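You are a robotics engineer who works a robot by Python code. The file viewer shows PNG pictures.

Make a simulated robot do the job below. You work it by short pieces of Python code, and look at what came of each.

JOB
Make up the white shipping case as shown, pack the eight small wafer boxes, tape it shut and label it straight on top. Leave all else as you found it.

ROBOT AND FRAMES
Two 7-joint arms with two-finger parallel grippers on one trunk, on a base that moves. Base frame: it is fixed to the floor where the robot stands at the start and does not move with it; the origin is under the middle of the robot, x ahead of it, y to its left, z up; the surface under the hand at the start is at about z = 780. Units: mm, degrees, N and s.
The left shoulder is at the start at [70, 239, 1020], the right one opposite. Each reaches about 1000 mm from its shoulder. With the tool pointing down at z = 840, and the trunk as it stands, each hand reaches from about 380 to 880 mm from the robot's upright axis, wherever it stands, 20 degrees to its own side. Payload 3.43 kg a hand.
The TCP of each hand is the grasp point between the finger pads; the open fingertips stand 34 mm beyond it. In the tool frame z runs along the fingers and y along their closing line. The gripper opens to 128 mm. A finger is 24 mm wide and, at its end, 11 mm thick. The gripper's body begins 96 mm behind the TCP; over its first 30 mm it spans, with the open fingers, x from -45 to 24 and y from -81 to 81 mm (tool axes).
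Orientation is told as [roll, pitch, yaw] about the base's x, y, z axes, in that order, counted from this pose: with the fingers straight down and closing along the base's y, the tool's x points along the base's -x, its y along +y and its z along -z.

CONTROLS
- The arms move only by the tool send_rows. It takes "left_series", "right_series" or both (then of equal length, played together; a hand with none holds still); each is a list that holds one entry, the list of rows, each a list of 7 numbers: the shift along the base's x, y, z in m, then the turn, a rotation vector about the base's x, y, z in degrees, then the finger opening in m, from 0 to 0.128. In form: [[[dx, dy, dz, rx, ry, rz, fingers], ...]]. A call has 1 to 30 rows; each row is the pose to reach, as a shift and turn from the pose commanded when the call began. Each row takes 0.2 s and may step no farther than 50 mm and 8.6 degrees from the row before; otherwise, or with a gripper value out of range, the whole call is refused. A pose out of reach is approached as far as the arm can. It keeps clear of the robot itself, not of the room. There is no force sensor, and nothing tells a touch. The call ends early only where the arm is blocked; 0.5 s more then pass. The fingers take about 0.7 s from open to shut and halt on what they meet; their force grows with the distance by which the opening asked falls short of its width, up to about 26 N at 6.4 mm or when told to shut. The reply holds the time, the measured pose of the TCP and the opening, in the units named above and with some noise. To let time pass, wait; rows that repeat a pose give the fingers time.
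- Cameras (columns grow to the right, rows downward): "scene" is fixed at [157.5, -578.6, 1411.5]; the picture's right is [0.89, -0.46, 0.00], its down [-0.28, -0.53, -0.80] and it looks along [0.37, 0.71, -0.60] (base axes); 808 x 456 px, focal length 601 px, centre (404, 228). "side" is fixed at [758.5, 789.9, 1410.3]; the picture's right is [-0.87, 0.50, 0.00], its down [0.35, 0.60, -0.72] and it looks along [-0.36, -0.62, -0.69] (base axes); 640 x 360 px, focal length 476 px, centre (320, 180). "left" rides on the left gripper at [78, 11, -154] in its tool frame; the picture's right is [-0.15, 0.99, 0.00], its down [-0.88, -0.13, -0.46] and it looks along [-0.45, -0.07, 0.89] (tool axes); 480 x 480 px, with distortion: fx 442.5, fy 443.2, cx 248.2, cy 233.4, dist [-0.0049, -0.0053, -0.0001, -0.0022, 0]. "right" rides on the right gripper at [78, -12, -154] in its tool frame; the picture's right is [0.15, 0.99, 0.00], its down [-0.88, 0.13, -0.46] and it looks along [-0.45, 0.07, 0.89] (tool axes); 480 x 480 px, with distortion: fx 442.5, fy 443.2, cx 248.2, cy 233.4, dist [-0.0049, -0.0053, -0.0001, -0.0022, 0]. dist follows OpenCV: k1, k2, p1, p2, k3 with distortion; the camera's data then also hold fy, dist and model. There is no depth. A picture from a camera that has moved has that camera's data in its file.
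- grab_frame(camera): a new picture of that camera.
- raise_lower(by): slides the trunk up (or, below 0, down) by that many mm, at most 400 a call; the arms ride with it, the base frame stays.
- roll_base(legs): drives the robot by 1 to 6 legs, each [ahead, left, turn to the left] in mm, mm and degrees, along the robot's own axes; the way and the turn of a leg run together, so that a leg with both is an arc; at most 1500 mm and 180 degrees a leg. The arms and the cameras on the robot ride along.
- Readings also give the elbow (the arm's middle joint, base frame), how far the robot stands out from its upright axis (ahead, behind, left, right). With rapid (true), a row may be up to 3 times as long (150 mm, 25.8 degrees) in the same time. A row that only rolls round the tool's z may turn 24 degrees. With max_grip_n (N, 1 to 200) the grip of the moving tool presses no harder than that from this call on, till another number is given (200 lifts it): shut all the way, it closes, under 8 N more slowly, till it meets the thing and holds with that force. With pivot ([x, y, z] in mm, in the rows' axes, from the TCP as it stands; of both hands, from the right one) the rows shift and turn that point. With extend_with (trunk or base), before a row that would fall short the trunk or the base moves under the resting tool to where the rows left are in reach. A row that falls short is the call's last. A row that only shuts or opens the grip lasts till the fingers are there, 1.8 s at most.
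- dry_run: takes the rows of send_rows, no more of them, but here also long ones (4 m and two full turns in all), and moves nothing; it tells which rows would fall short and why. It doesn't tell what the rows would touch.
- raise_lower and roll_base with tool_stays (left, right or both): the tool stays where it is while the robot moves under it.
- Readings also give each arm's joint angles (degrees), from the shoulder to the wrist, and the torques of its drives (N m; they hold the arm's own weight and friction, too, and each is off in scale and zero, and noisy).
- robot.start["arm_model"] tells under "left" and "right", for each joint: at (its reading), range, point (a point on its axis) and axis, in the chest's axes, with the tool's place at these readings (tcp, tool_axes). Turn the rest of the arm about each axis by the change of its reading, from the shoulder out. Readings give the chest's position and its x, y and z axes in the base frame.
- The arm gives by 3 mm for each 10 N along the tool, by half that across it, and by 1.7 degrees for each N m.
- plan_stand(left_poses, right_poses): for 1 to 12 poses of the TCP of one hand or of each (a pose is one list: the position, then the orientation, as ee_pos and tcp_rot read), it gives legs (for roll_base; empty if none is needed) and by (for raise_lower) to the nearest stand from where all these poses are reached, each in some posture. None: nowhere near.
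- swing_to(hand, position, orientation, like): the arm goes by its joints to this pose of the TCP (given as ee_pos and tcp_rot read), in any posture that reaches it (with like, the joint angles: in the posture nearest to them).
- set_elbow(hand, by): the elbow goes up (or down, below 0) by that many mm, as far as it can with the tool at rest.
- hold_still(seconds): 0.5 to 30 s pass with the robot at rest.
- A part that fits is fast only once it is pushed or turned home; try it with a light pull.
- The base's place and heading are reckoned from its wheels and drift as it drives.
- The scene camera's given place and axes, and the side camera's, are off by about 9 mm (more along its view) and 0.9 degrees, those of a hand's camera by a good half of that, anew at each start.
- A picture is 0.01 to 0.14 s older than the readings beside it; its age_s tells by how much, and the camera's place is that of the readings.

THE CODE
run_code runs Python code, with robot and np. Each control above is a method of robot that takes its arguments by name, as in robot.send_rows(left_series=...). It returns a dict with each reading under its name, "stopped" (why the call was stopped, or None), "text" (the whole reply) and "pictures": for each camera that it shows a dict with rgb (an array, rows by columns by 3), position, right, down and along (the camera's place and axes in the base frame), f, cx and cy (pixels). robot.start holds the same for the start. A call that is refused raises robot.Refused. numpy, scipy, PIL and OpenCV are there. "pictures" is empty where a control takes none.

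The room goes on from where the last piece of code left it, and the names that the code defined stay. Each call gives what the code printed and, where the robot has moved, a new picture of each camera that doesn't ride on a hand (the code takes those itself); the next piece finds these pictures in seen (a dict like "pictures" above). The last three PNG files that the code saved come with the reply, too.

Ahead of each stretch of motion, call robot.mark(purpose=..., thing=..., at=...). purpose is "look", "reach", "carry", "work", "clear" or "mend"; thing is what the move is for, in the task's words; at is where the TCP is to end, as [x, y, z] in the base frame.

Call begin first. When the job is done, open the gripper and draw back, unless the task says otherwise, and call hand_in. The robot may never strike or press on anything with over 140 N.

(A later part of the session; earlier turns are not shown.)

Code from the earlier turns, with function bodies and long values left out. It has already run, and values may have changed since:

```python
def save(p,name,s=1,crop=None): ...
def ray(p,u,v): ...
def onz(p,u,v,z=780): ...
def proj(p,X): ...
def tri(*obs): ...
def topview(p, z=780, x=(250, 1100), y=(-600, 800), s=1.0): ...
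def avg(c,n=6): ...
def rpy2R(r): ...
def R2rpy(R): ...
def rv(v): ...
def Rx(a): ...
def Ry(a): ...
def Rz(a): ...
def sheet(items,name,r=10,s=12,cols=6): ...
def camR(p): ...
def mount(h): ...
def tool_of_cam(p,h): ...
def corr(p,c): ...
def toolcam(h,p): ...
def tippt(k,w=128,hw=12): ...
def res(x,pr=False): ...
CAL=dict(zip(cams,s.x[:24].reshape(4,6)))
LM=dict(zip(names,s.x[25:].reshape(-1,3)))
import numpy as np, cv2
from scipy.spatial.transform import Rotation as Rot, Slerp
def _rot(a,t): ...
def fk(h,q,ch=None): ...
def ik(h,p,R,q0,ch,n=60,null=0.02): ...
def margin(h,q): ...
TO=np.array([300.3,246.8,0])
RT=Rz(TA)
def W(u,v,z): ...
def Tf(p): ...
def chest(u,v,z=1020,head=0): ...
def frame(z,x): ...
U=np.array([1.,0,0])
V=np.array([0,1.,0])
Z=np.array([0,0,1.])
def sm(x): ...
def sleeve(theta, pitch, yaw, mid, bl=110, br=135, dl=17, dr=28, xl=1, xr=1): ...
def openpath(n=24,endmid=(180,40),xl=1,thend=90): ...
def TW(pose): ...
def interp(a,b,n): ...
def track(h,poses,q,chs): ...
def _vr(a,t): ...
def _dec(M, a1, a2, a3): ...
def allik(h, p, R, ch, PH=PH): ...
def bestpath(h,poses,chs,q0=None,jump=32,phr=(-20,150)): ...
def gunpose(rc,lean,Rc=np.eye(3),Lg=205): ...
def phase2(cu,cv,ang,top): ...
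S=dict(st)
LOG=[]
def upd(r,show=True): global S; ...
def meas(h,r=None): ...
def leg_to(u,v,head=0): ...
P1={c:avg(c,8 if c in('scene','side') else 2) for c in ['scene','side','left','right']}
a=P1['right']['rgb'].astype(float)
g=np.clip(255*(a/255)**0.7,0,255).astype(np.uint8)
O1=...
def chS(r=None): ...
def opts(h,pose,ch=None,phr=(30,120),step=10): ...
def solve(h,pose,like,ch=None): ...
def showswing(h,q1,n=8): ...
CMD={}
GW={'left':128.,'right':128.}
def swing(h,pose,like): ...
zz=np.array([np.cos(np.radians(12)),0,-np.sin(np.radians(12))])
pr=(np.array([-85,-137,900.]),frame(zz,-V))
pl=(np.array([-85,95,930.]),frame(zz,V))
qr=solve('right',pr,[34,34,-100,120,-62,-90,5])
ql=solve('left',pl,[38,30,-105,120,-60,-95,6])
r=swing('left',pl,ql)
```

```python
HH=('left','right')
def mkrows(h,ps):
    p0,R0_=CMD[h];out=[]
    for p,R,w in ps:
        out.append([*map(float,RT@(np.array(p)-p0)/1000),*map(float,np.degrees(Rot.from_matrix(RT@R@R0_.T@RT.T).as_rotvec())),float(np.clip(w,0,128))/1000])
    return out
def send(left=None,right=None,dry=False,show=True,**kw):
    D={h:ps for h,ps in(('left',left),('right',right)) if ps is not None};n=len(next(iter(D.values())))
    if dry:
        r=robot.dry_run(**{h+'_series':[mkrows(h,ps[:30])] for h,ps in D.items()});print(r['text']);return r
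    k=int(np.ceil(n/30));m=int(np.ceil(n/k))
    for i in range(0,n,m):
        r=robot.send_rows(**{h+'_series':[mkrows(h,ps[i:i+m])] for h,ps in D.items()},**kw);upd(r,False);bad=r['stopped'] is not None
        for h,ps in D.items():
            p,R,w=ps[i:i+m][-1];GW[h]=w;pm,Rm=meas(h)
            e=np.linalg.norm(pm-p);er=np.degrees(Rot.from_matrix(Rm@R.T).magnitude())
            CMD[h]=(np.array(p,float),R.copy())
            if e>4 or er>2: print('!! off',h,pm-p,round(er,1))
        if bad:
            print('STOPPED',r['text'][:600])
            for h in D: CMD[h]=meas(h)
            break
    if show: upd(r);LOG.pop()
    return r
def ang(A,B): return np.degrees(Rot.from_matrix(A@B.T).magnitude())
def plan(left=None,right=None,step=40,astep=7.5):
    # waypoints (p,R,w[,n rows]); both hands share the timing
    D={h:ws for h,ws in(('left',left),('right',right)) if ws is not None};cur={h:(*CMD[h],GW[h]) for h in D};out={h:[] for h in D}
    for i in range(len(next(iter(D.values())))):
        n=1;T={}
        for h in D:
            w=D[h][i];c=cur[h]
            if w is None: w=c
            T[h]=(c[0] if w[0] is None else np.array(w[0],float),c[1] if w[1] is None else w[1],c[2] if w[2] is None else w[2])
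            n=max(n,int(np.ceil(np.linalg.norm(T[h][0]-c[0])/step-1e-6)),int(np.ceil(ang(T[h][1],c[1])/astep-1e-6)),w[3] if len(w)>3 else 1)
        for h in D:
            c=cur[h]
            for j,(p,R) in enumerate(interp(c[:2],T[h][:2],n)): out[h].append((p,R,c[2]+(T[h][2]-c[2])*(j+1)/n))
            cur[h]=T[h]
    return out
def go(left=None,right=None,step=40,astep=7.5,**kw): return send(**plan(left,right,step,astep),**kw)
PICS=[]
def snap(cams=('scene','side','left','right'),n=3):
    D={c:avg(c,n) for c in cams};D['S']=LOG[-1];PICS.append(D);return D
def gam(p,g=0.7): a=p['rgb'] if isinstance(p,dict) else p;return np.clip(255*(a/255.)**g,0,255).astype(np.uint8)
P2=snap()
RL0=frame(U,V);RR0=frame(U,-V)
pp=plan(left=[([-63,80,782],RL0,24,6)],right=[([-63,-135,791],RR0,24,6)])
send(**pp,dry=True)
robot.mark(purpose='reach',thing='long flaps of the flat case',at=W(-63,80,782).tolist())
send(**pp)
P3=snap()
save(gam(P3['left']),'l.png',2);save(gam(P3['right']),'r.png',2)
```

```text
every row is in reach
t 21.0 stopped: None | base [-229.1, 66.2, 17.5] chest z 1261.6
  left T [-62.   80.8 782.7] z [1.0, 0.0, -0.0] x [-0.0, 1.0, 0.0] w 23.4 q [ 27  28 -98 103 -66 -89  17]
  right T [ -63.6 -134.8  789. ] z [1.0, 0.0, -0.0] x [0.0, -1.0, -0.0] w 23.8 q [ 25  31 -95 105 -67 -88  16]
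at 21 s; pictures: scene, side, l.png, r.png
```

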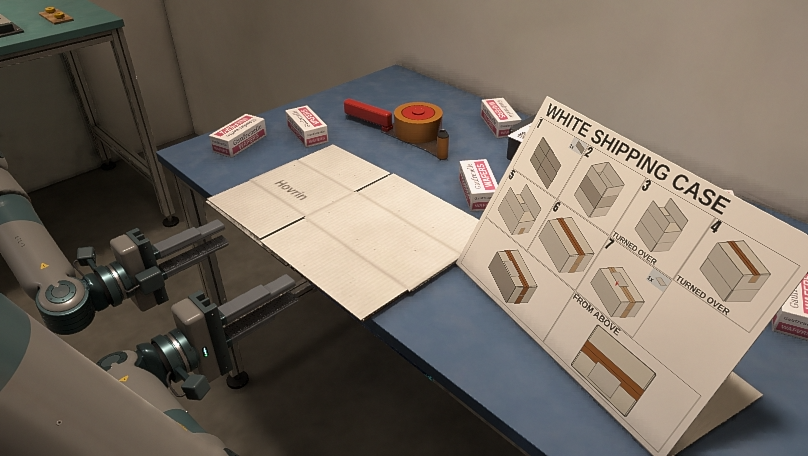

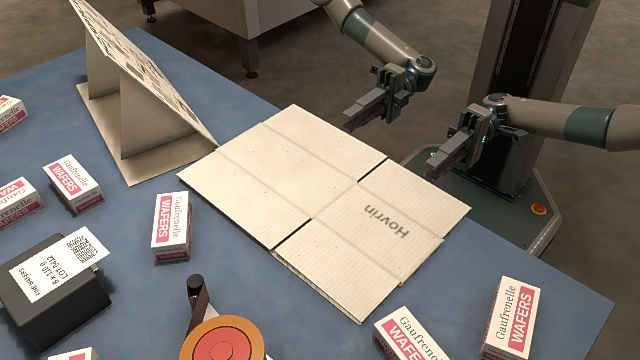

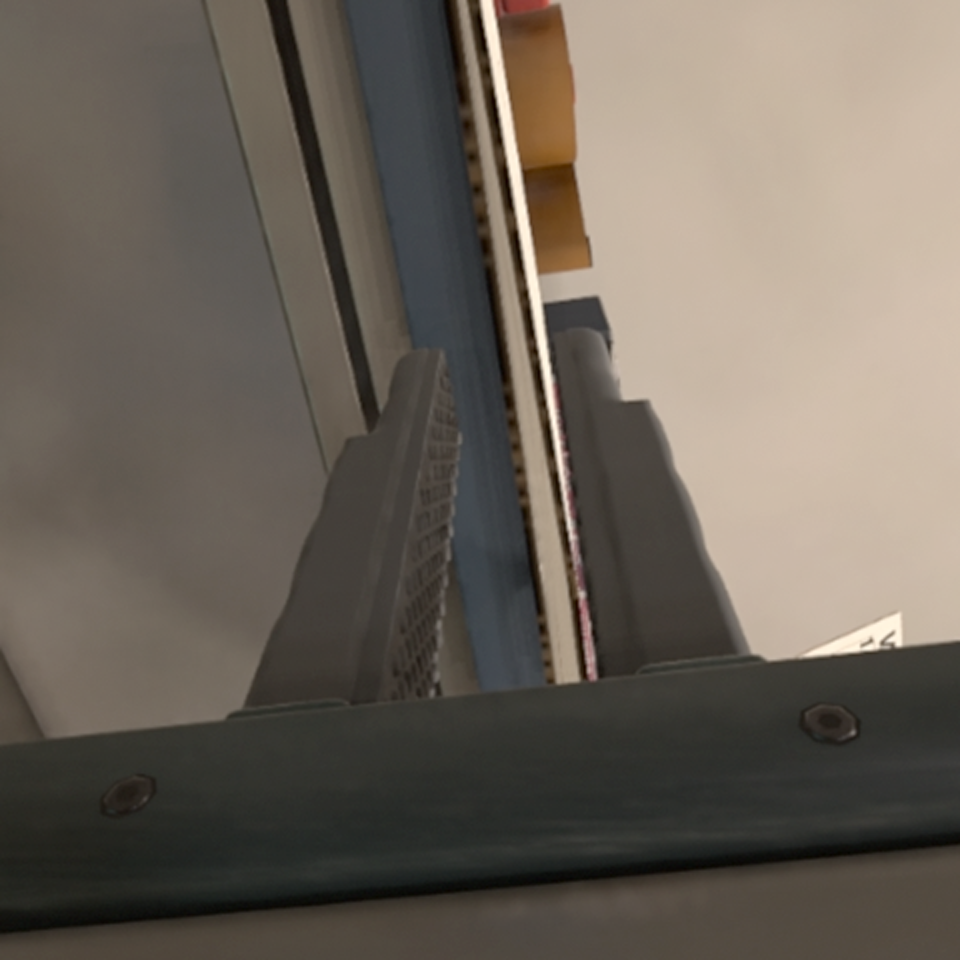

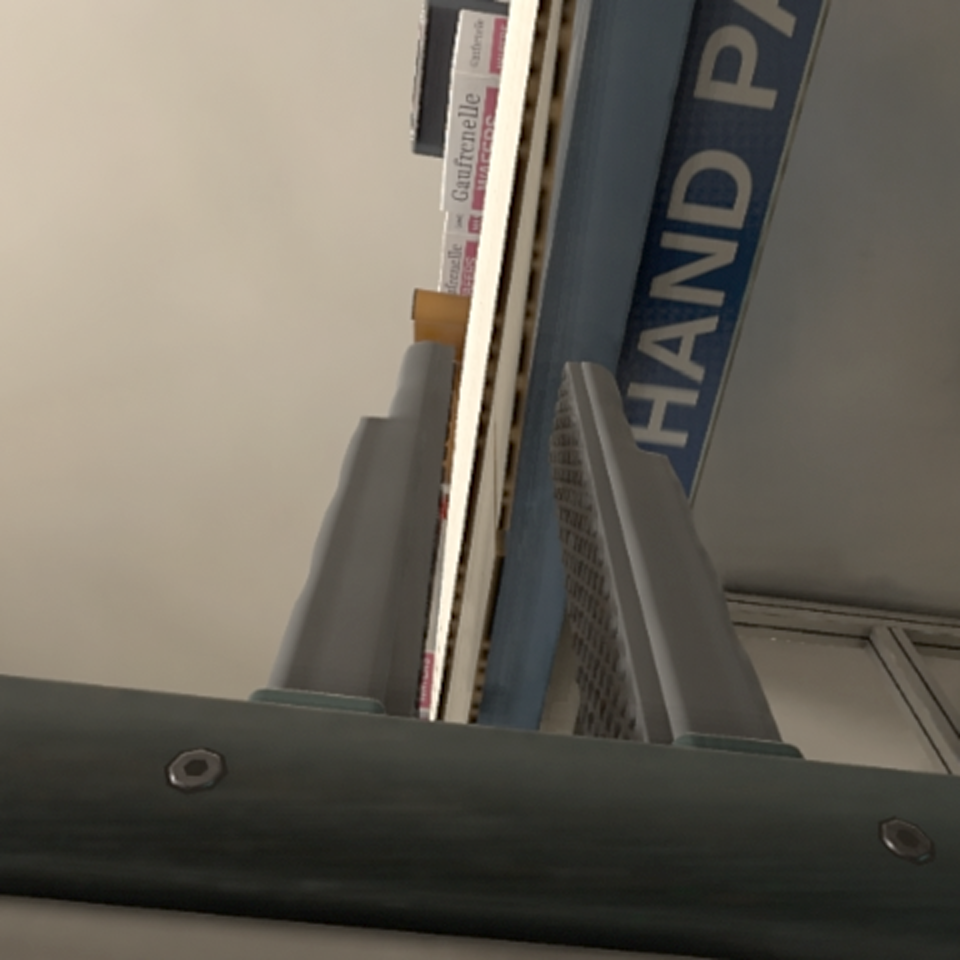

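```python
def ortho(p,org,ex,ey,w,h,s,grid=None,lab=None,g=0.7):
    # plane in T frame: org top-left, ex to the right, ey downward
    xs=(np.arange(int(w*s))+.5)/s;ys=(np.arange(int(h*s))+.5)/s;Xg,Yg=np.meshgrid(xs,ys)
    Pt=np.array(org,float)+Xg[...,None]*np.array(ex,float)+Yg[...,None]*np.array(ey,float)
    uv=(proj(p,Pt.reshape(-1,3)@RT.T+TO)-0.5).astype(np.float32)
    im=np.ascontiguousarray(cv2.remap(gam(p,g),uv[:,0].reshape(Xg.shape),uv[:,1].reshape(Xg.shape),cv2.INTER_CUBIC))
    if grid:
        ov=im.copy()
        for e,L,hor,gr in((np.array(ex,float),w,0,grid[0]),(np.array(ey,float),h,1,grid[1])):
            k=np.abs(e).argmax();a=org[k];b=a+e[k]*L
            for t in np.arange(np.ceil(min(a,b)/gr)*gr,max(a,b),gr):
                c=int(round((t-a)/e[k]*s))
                if hor: cv2.line(ov,(0,c),(im.shape[1],c),(0,255,0),1);cv2.putText(im,f'{t:.0f}',(2,c-2),0,0.45,(255,0,255),1);cv2.putText(ov,f'{t:.0f}',(2,c-2),0,0.45,(255,0,255),1)
                else: cv2.line(ov,(c,0),(c,im.shape[0]),(0,255,0),1);cv2.putText(im,f'{t:.0f}',(c+2,12),0,0.45,(255,0,255),1);cv2.putText(ov,f'{t:.0f}',(c+2,12),0,0.45,(255,0,255),1)
        im=cv2.addWeighted(im,0.55,ov,0.45,0)
    return im
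def C(D,c): return corr(D[c],CAL[c])
a=ortho(C(P3,'left'),(-2,170,810),-V,-Z,200,50,7,(20,10));b=ortho(C(P3,'right'),(-2,-30,810),-V,-Z,200,50,7,(20,10))
save(np.vstack([a,b]),'a.png')
save(np.hstack([gam(P2['left']),gam(P2['right'])]),'b.png',1.8)
save(np.hstack([gam(P3['left'])[150:240,195:315],gam(P3['right'])[150:240,195:315]]),'c.png',7)
```

```text
at 21 s; pictures: a.png, b.png, c.png
```

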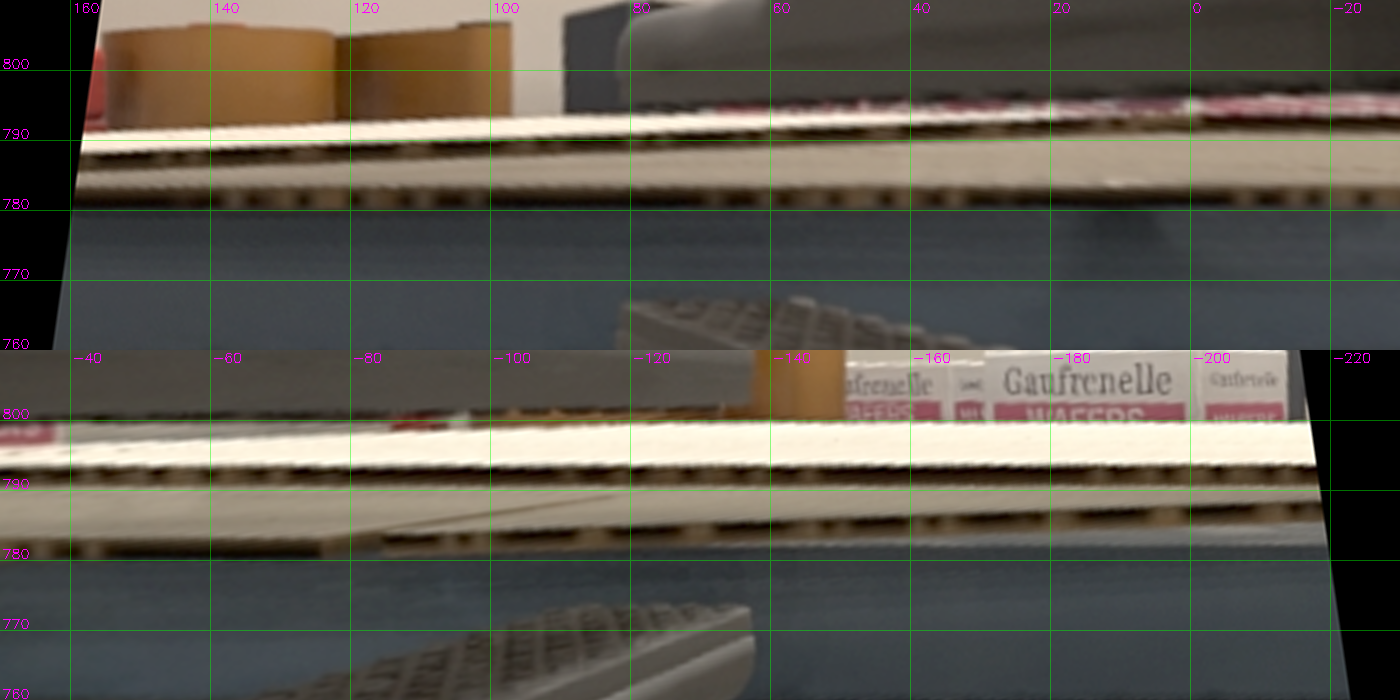

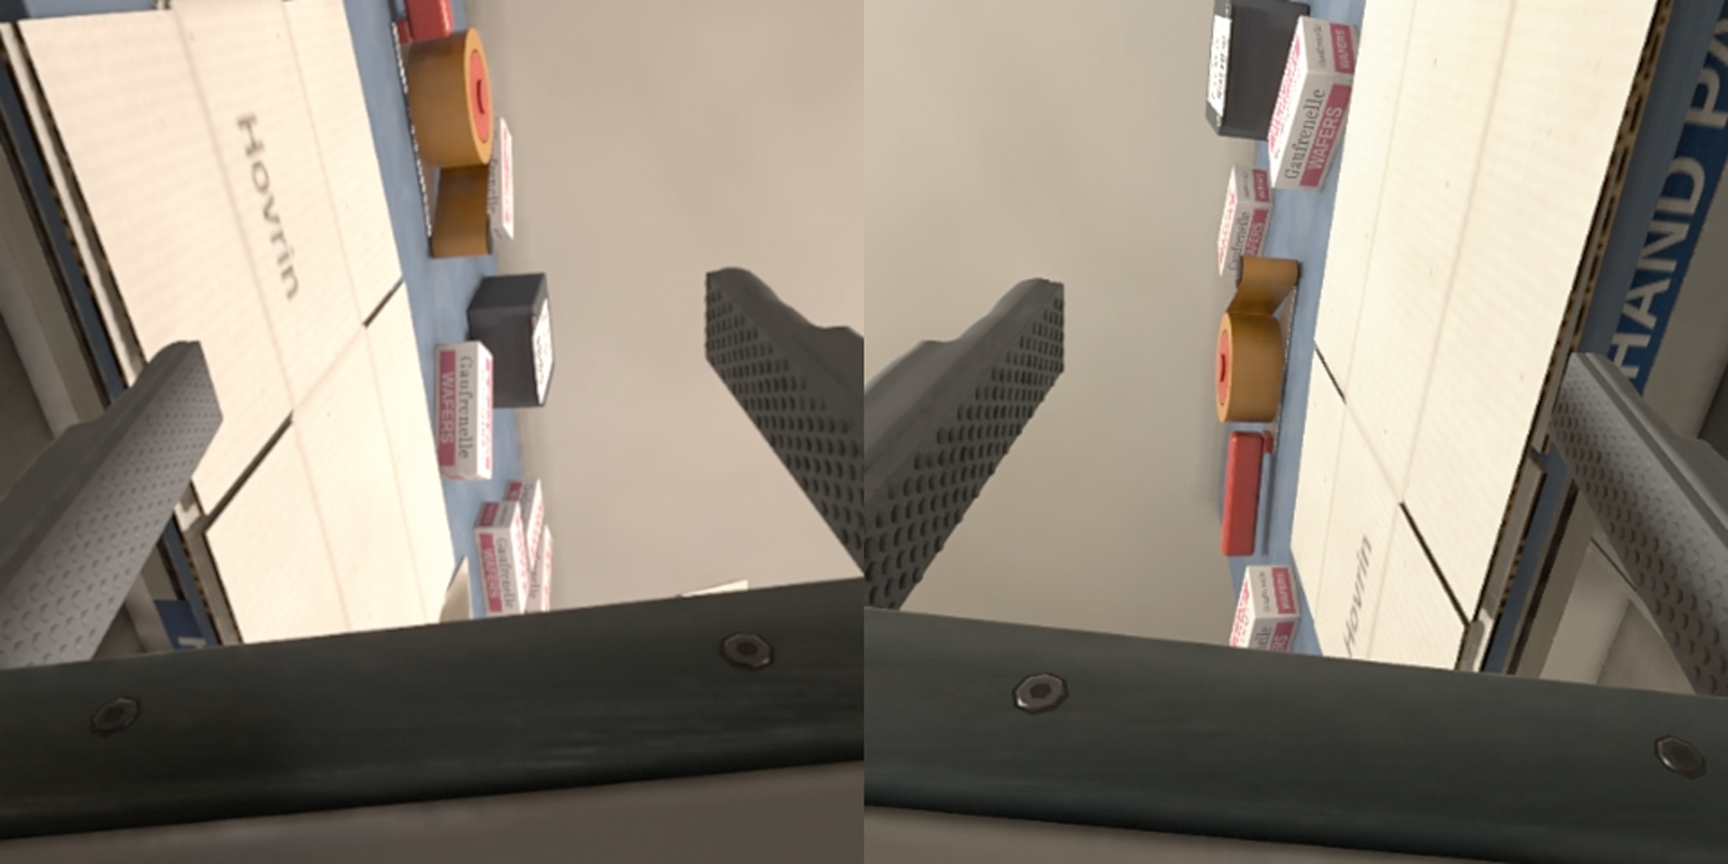

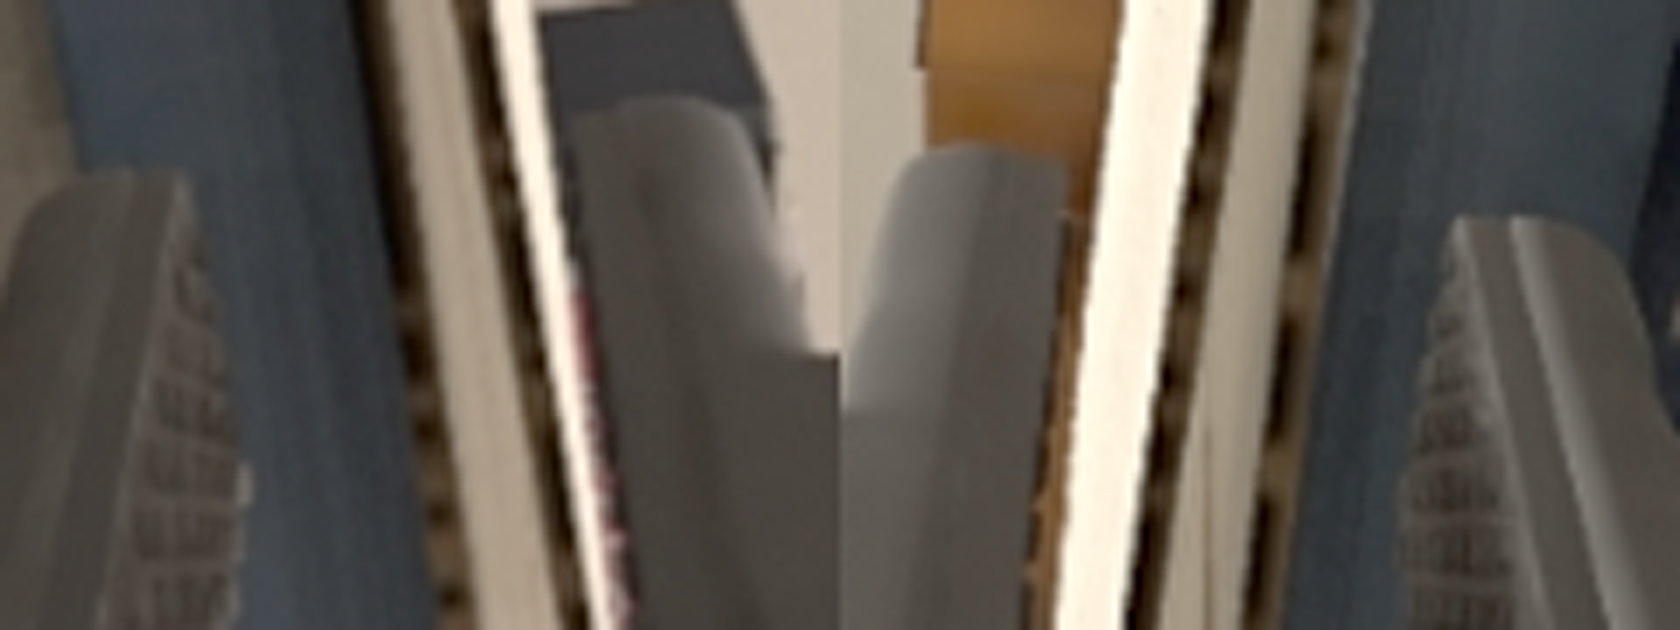

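```python
a=ortho(C(P2,'left'),(30,200,783.5),-V,-U,240,50,6,(20,10),g=1);b=ortho(C(P2,'right'),(30,40,793.7),-V,-U,240,50,6,(20,10),g=1)
c=ortho(C(P1,'right'),(30,200,788),-V,-U,240,50,6,(20,10),g=1);d=ortho(C(P2,'left'),(30,200,791),-V,-U,240,50,6,(20,10),g=1)
save(np.vstack([a,d,b,c]),'a.png')
for h in HH:
    p,R=tool_of_cam(P3[h],h);print(h,Tf(p),meas(h)[0]);p,R=tool_of_cam(P2[h],h);print(h,Tf(p),meas(h,P2['S'])[0])
```

```text
left [-62.9  78.9 782.4] [-62.   80.8 782.7]
left [-84.7  95.3 929.5] [-84.   96.4 928.7]
right [ -65.  -136.   789.7] [ -63.6 -134.8  789. ]
right [ -84.7 -138.8  899.6] [ -85.3 -137.8  899.6]
at 21 s; pictures: a.png
```

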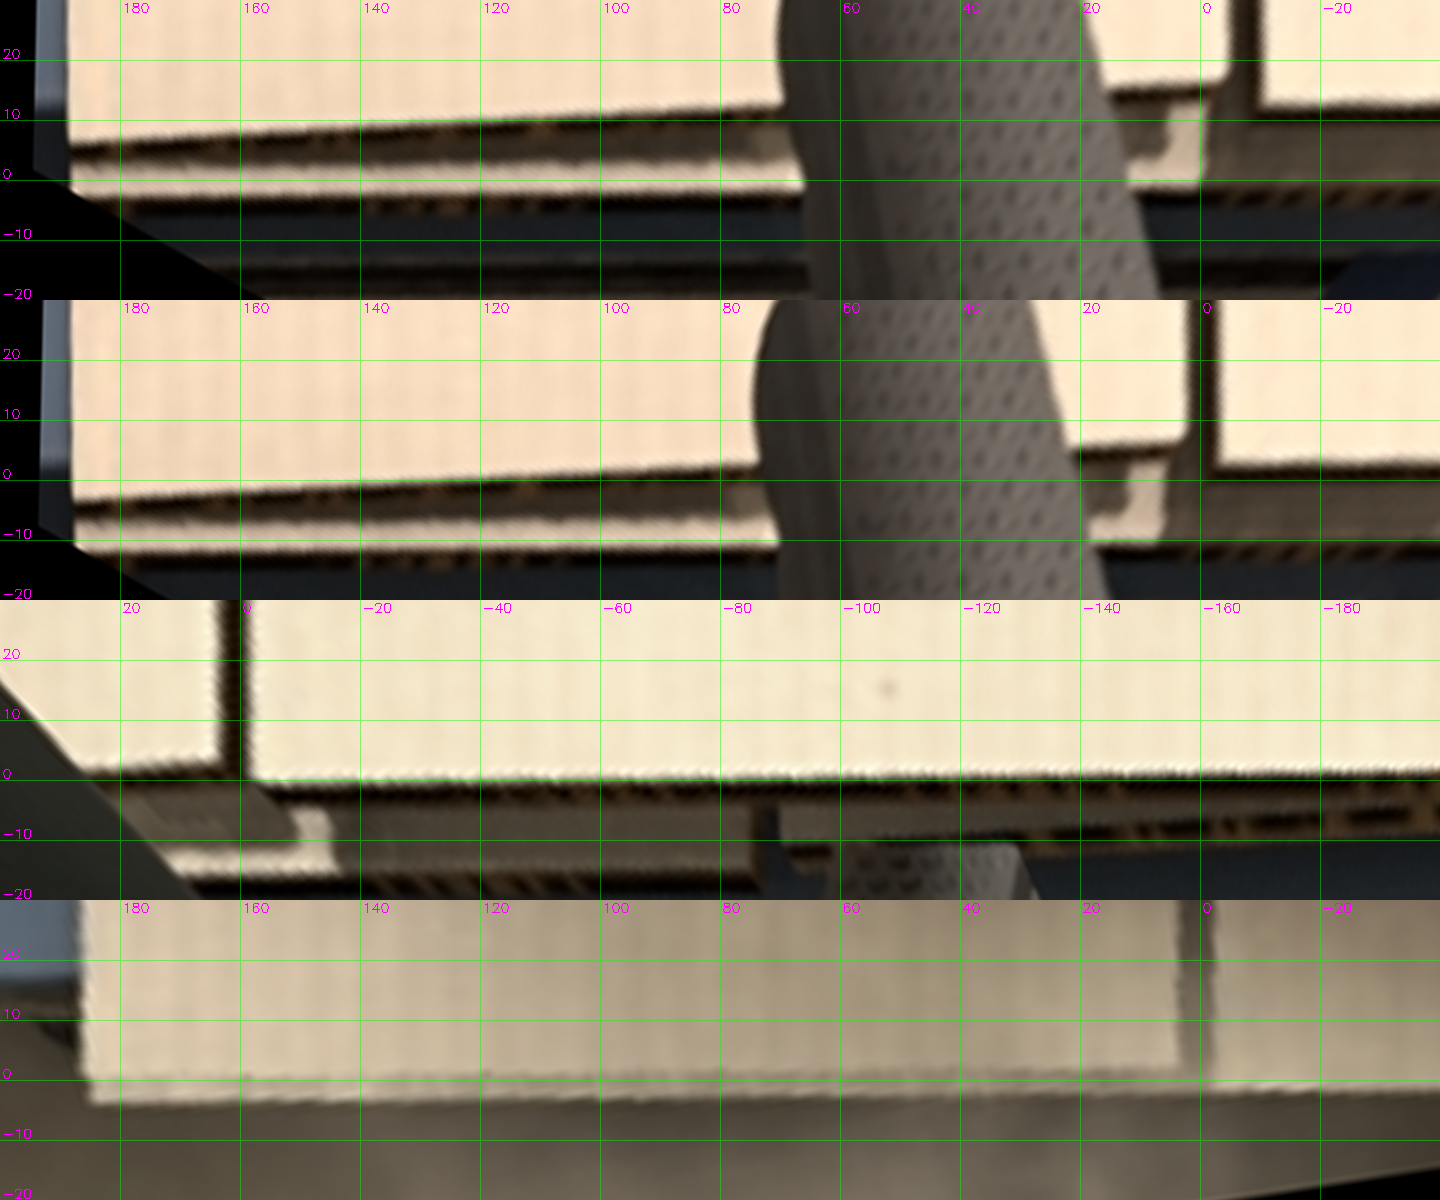

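```python
robot.mark(purpose='reach',thing='long flaps of the flat case',at=W(-30.5,80,782).tolist())
go(left=[([-40,80,781.7],None,10,2),([-30.5,80,781.7],None,10,3),(None,None,0,2)],right=[([-38,-135,793.3],None,10,2),([-28,-135,793.3],None,10,3),(None,None,None,2)])
P4=snap()
save(np.hstack([gam(P4['left'])[110:270,185:325],gam(P4['right'])[110:270,185:325]]),'c.png',6)
save(P4['side'],'d.png',6,(270,90,490,230))
```

```text
t 23.1 stopped: None | base [-229.1, 66.2, 17.5] chest z 1261.2
  left T [-30.4  79.8 781.3] z [1.0, 0.0, -0.0] x [-0.0, 1.0, 0.0] w 2.4 q [ 29  27 -96 100 -64 -86  18]
  right T [ -27.8 -135.3  792.2] z [1.0, 0.0, -0.0] x [0.0, -1.0, -0.0] w 9.9 q [ 28  30 -94 103 -64 -86  17]
at 23 s; pictures: scene, side, c.png, d.png
```

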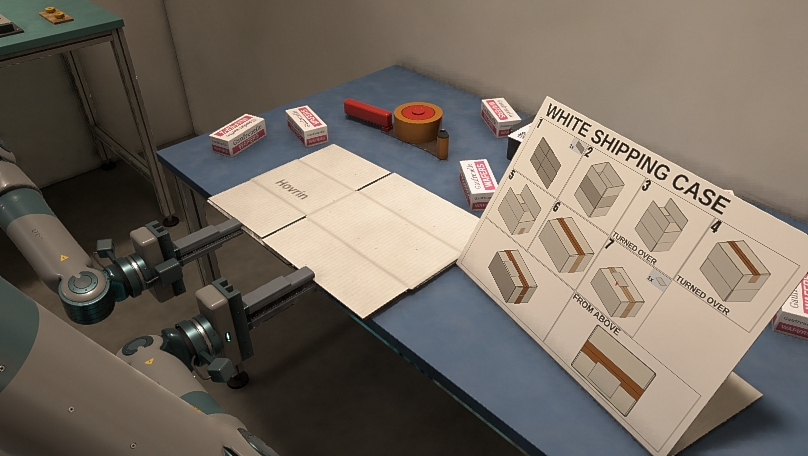

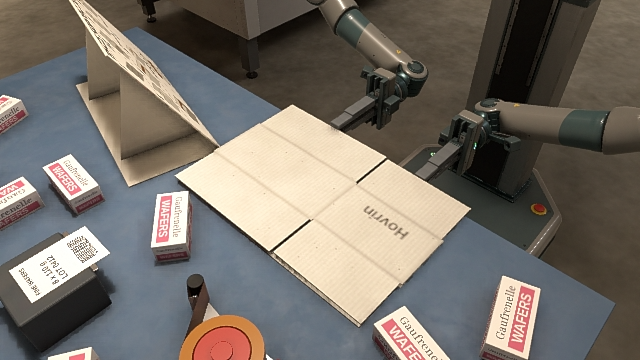

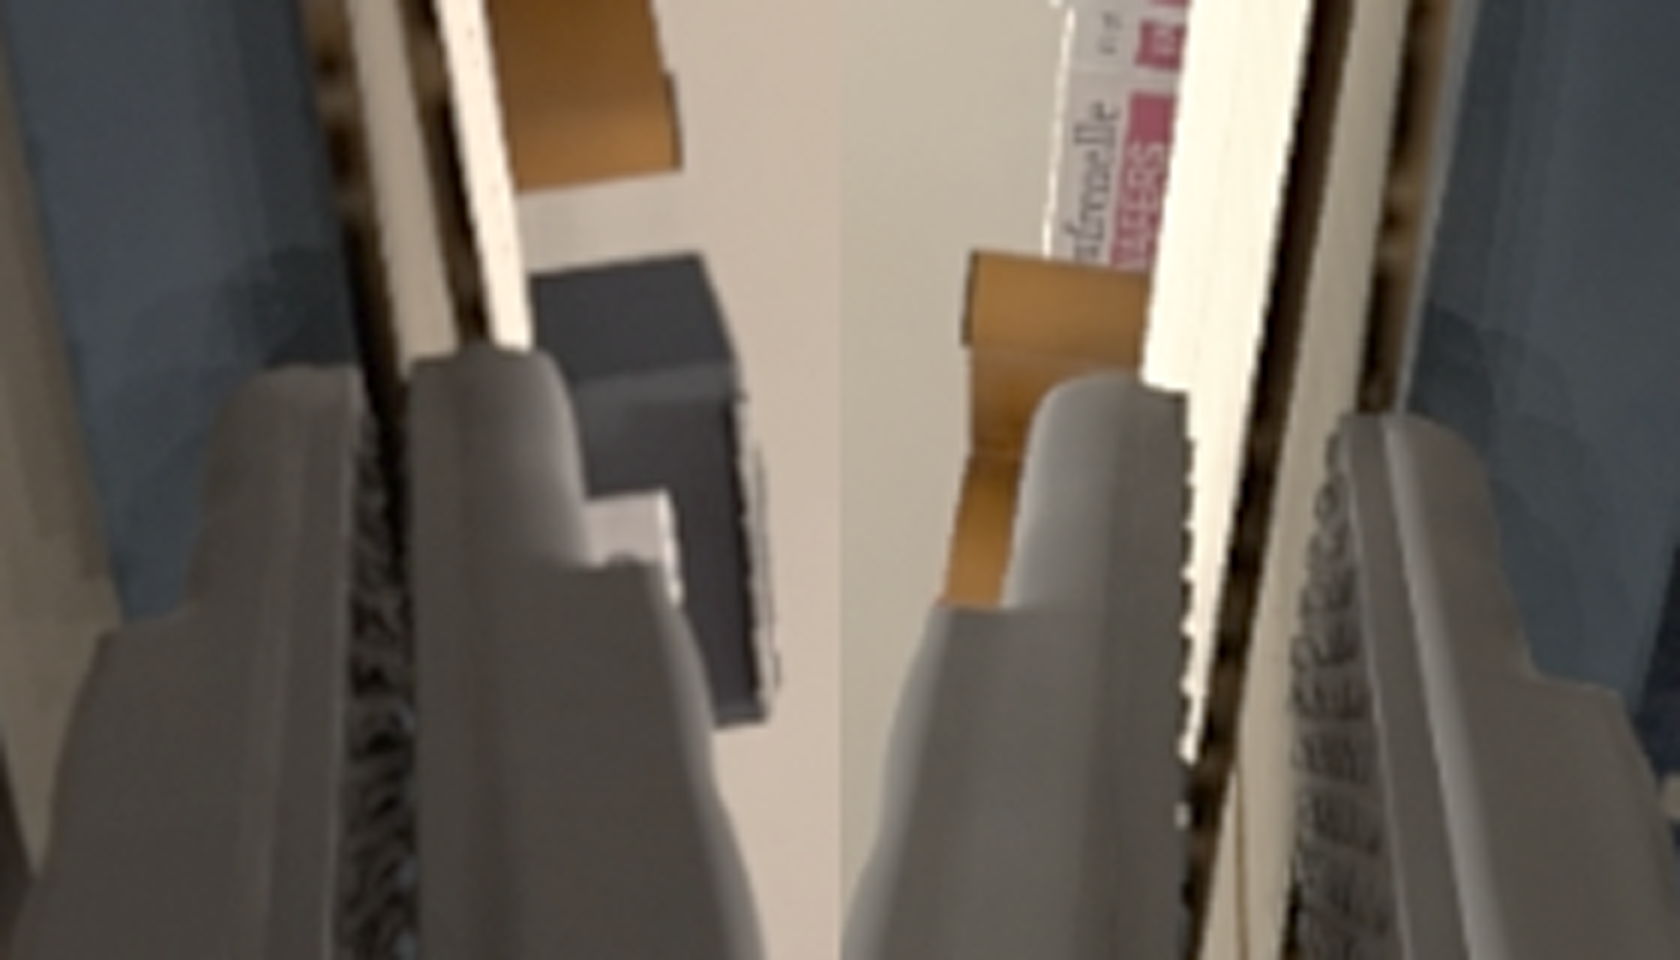

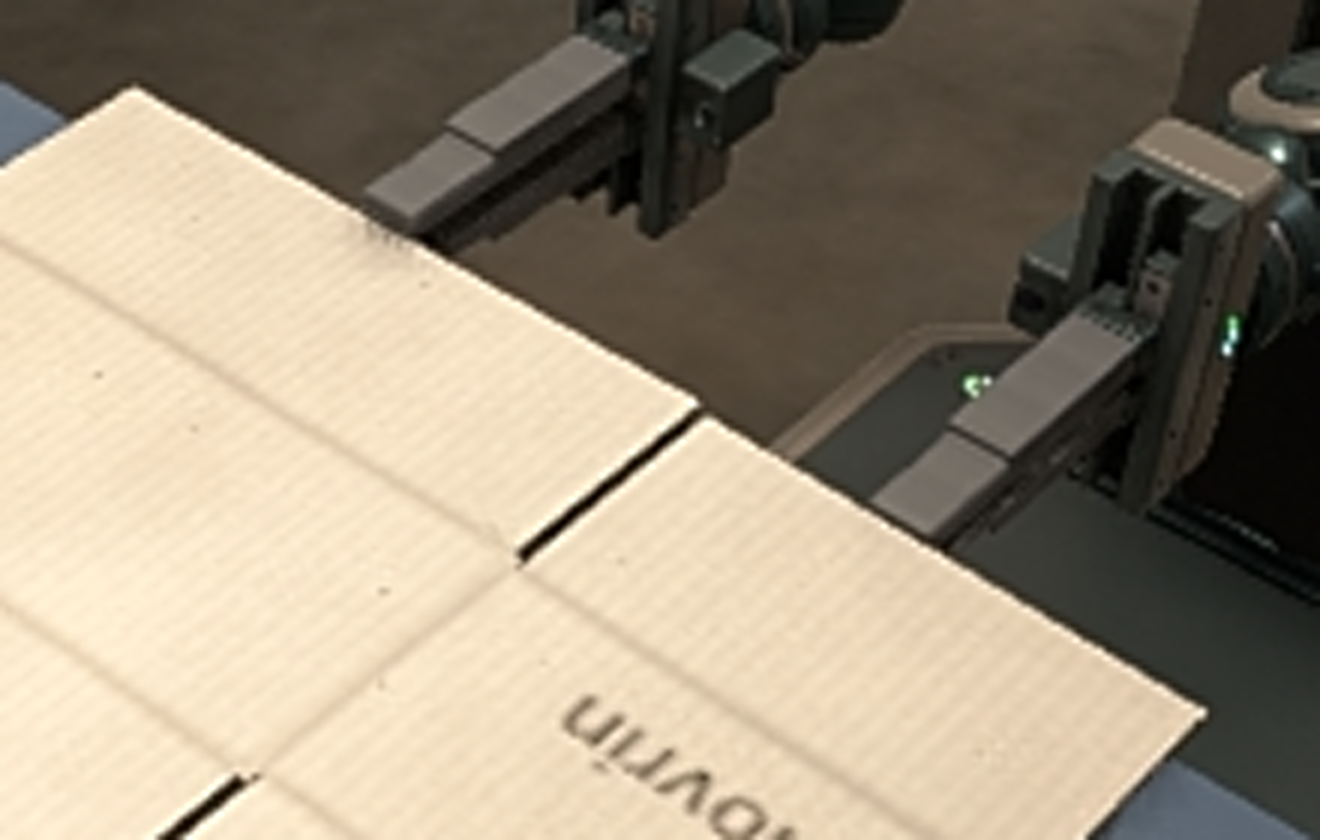

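```python
robot.mark(purpose='work',thing='upper long flap of the flat case',at=W(-22,-135,817).tolist())
go(right=[([-27.5,-135,805],None,10,3),([-25,-135,811],None,10,2),([-21,-135,817],None,10,2)])
P5=snap()
save(np.hstack([gam(P5['left'])[0:340,150:350],gam(P5['right'])[0:340,150:350]]),'c.png',3.5)
save(P5['side'],'d.png',5,(160,90,490,340))
```

```text
t 25.1 stopped: None | base [-229.1, 66.2, 17.5] chest z 1261.2
  left T [-31.2  80.  782.5] z [1.0, 0.01, -0.0] x [-0.01, 1.0, 0.0] w 2.4 q [ 29  27 -96 100 -64 -87  18]
  right T [ -19.7 -135.1  817.6] z [1.0, 0.0, -0.01] x [0.0, -1.0, -0.0] w 10.0 q [ 29  31 -92 107 -62 -86  14]
at 25 s; pictures: scene, side, c.png, d.png
```

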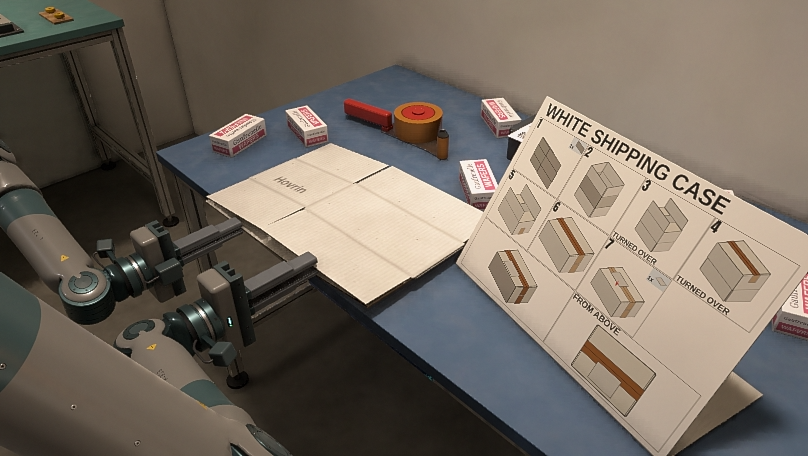

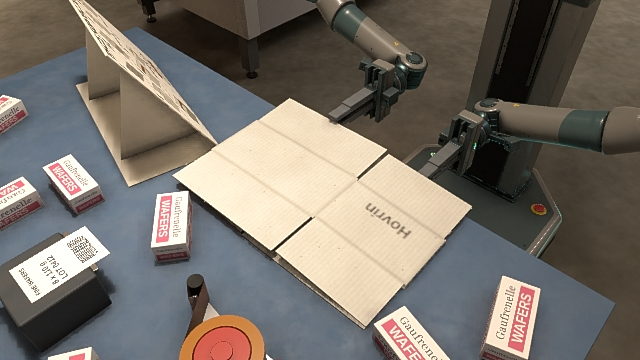

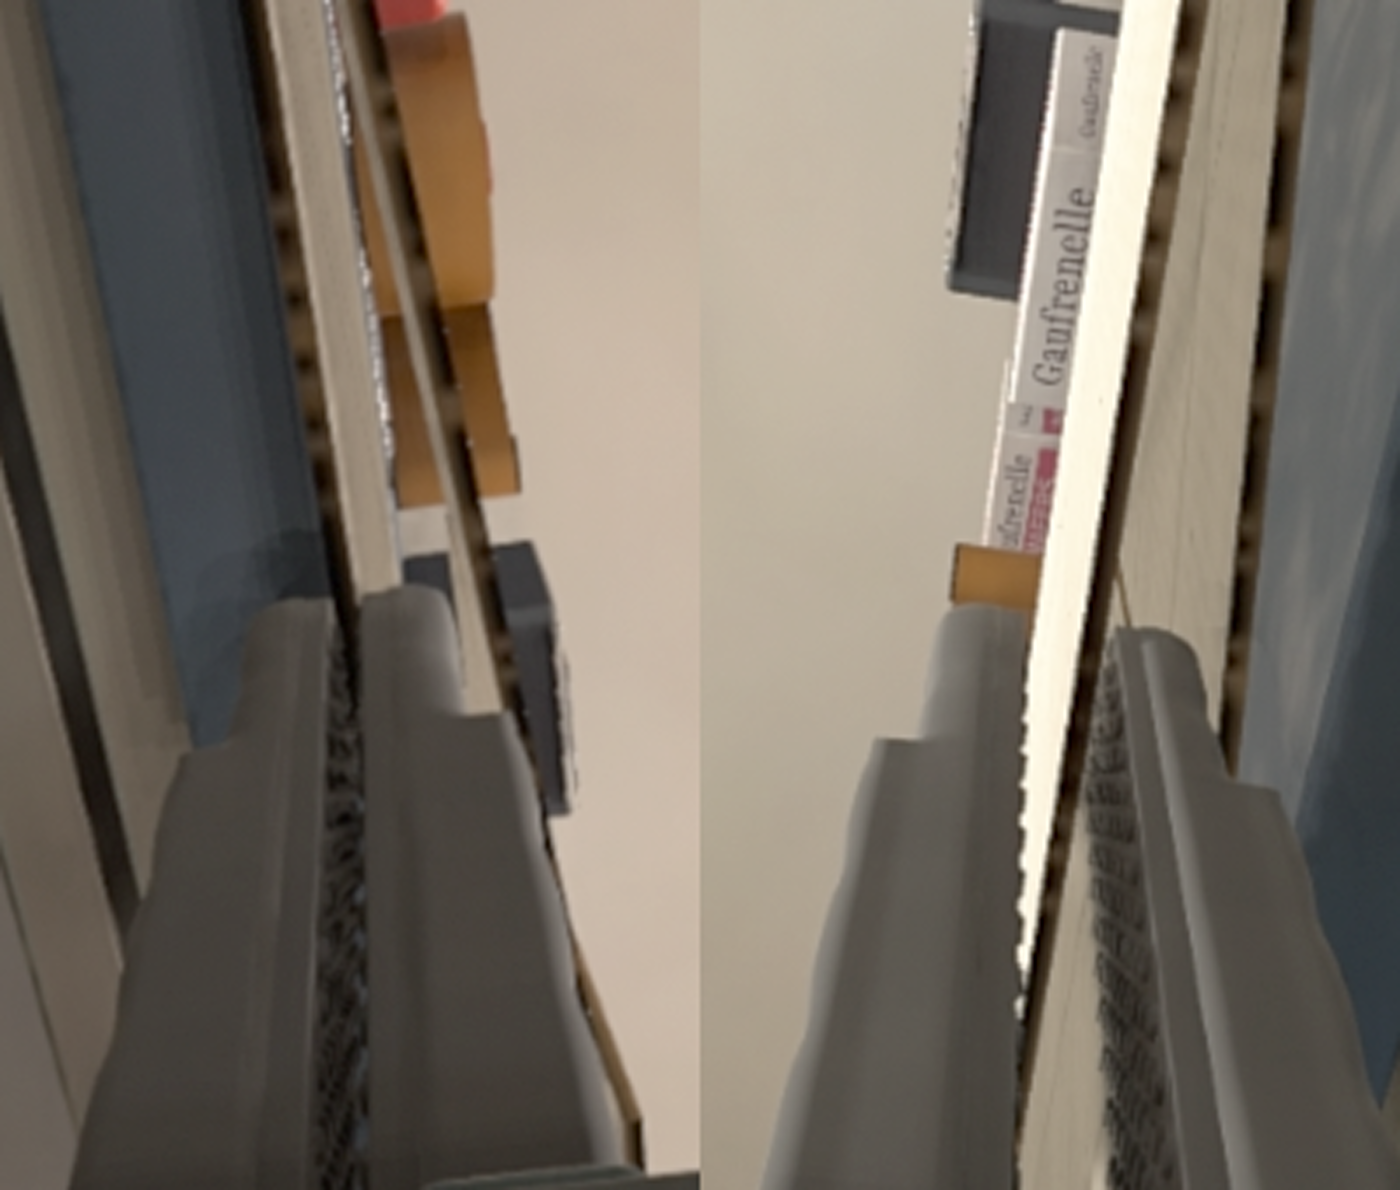

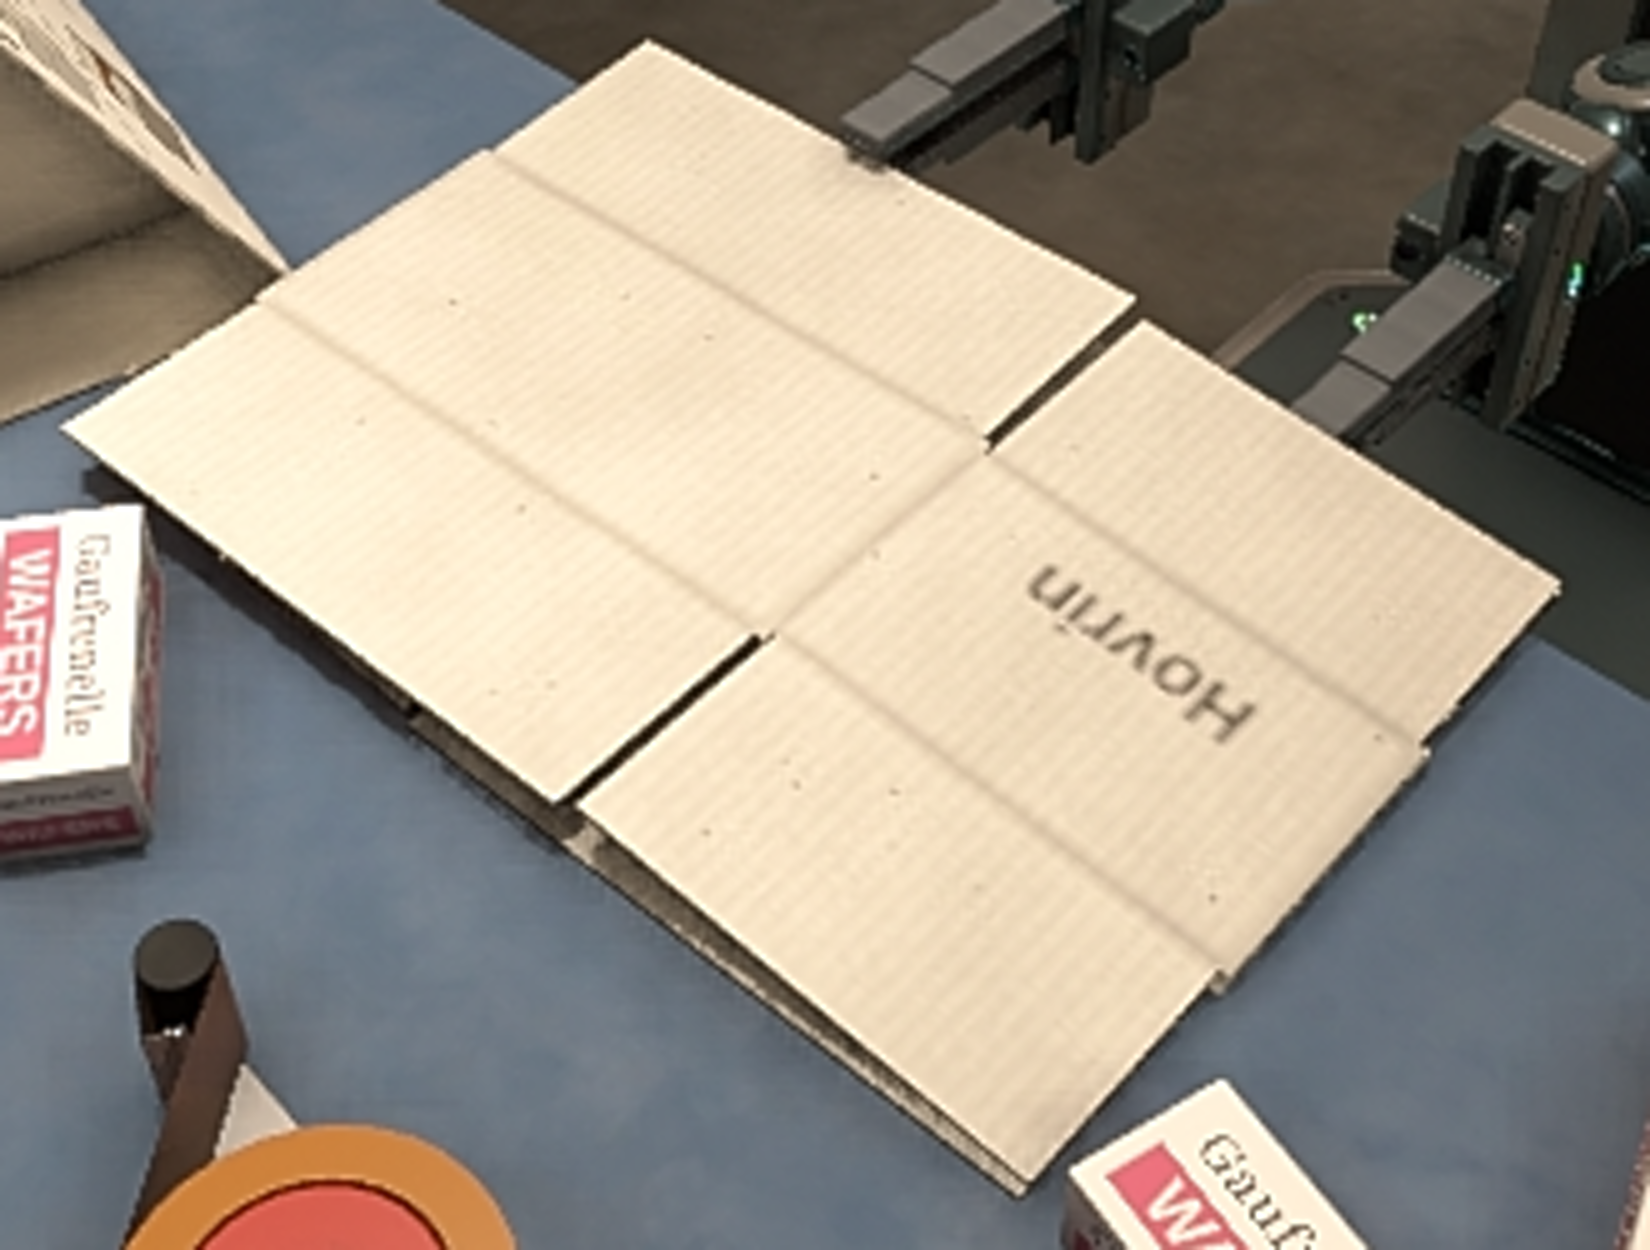

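```python
a=ortho(C(P5,'left'),(2,170,830),-V,-Z,200,60,7,(20,10));b=ortho(C(P5,'right'),(10,-30,835),-V,-Z,200,60,7,(20,10))
save(np.vstack([a,b]),'a.png')
a=ortho(C(P3,'side'),(60,210,793.7),-V,-U,500,100,3,(50,20),g=1);b=ortho(C(P4,'side'),(60,210,793.7),-V,-U,500,100,3,(50,20),g=1);c=ortho(C(P5,'side'),(60,210,815.5),-V,-U,500,100,3,(50,20),g=1)
d=ortho(C(P5,'scene'),(60,210,815.5),-V,-U,500,100,3,(50,20),g=1)
save(np.vstack([a,b,c,d]),'b.png')
for D in(P3,P4,P5): print(D['S']['left_joint torques'],D['S']['right_joint torques'])
```

```text
[12.14, 4.0, 4.04, 5.7, -0.95, -0.05, -0.07] [11.78, 3.35, 5.29, 8.28, -1.06, -0.45, -0.04]
[13.44, 4.18, 4.45, 5.32, -0.9, -0.17, -0.03] [14.07, 3.85, 5.41, 8.37, -1.25, -0.53, -0.03]
[12.29, 3.79, 3.59, 5.44, -0.88, 0.13, -0.08] [15.59, 3.97, 6.32, 8.86, -1.28, -0.56, -0.05]
at 25 s; pictures: a.png, b.png
```

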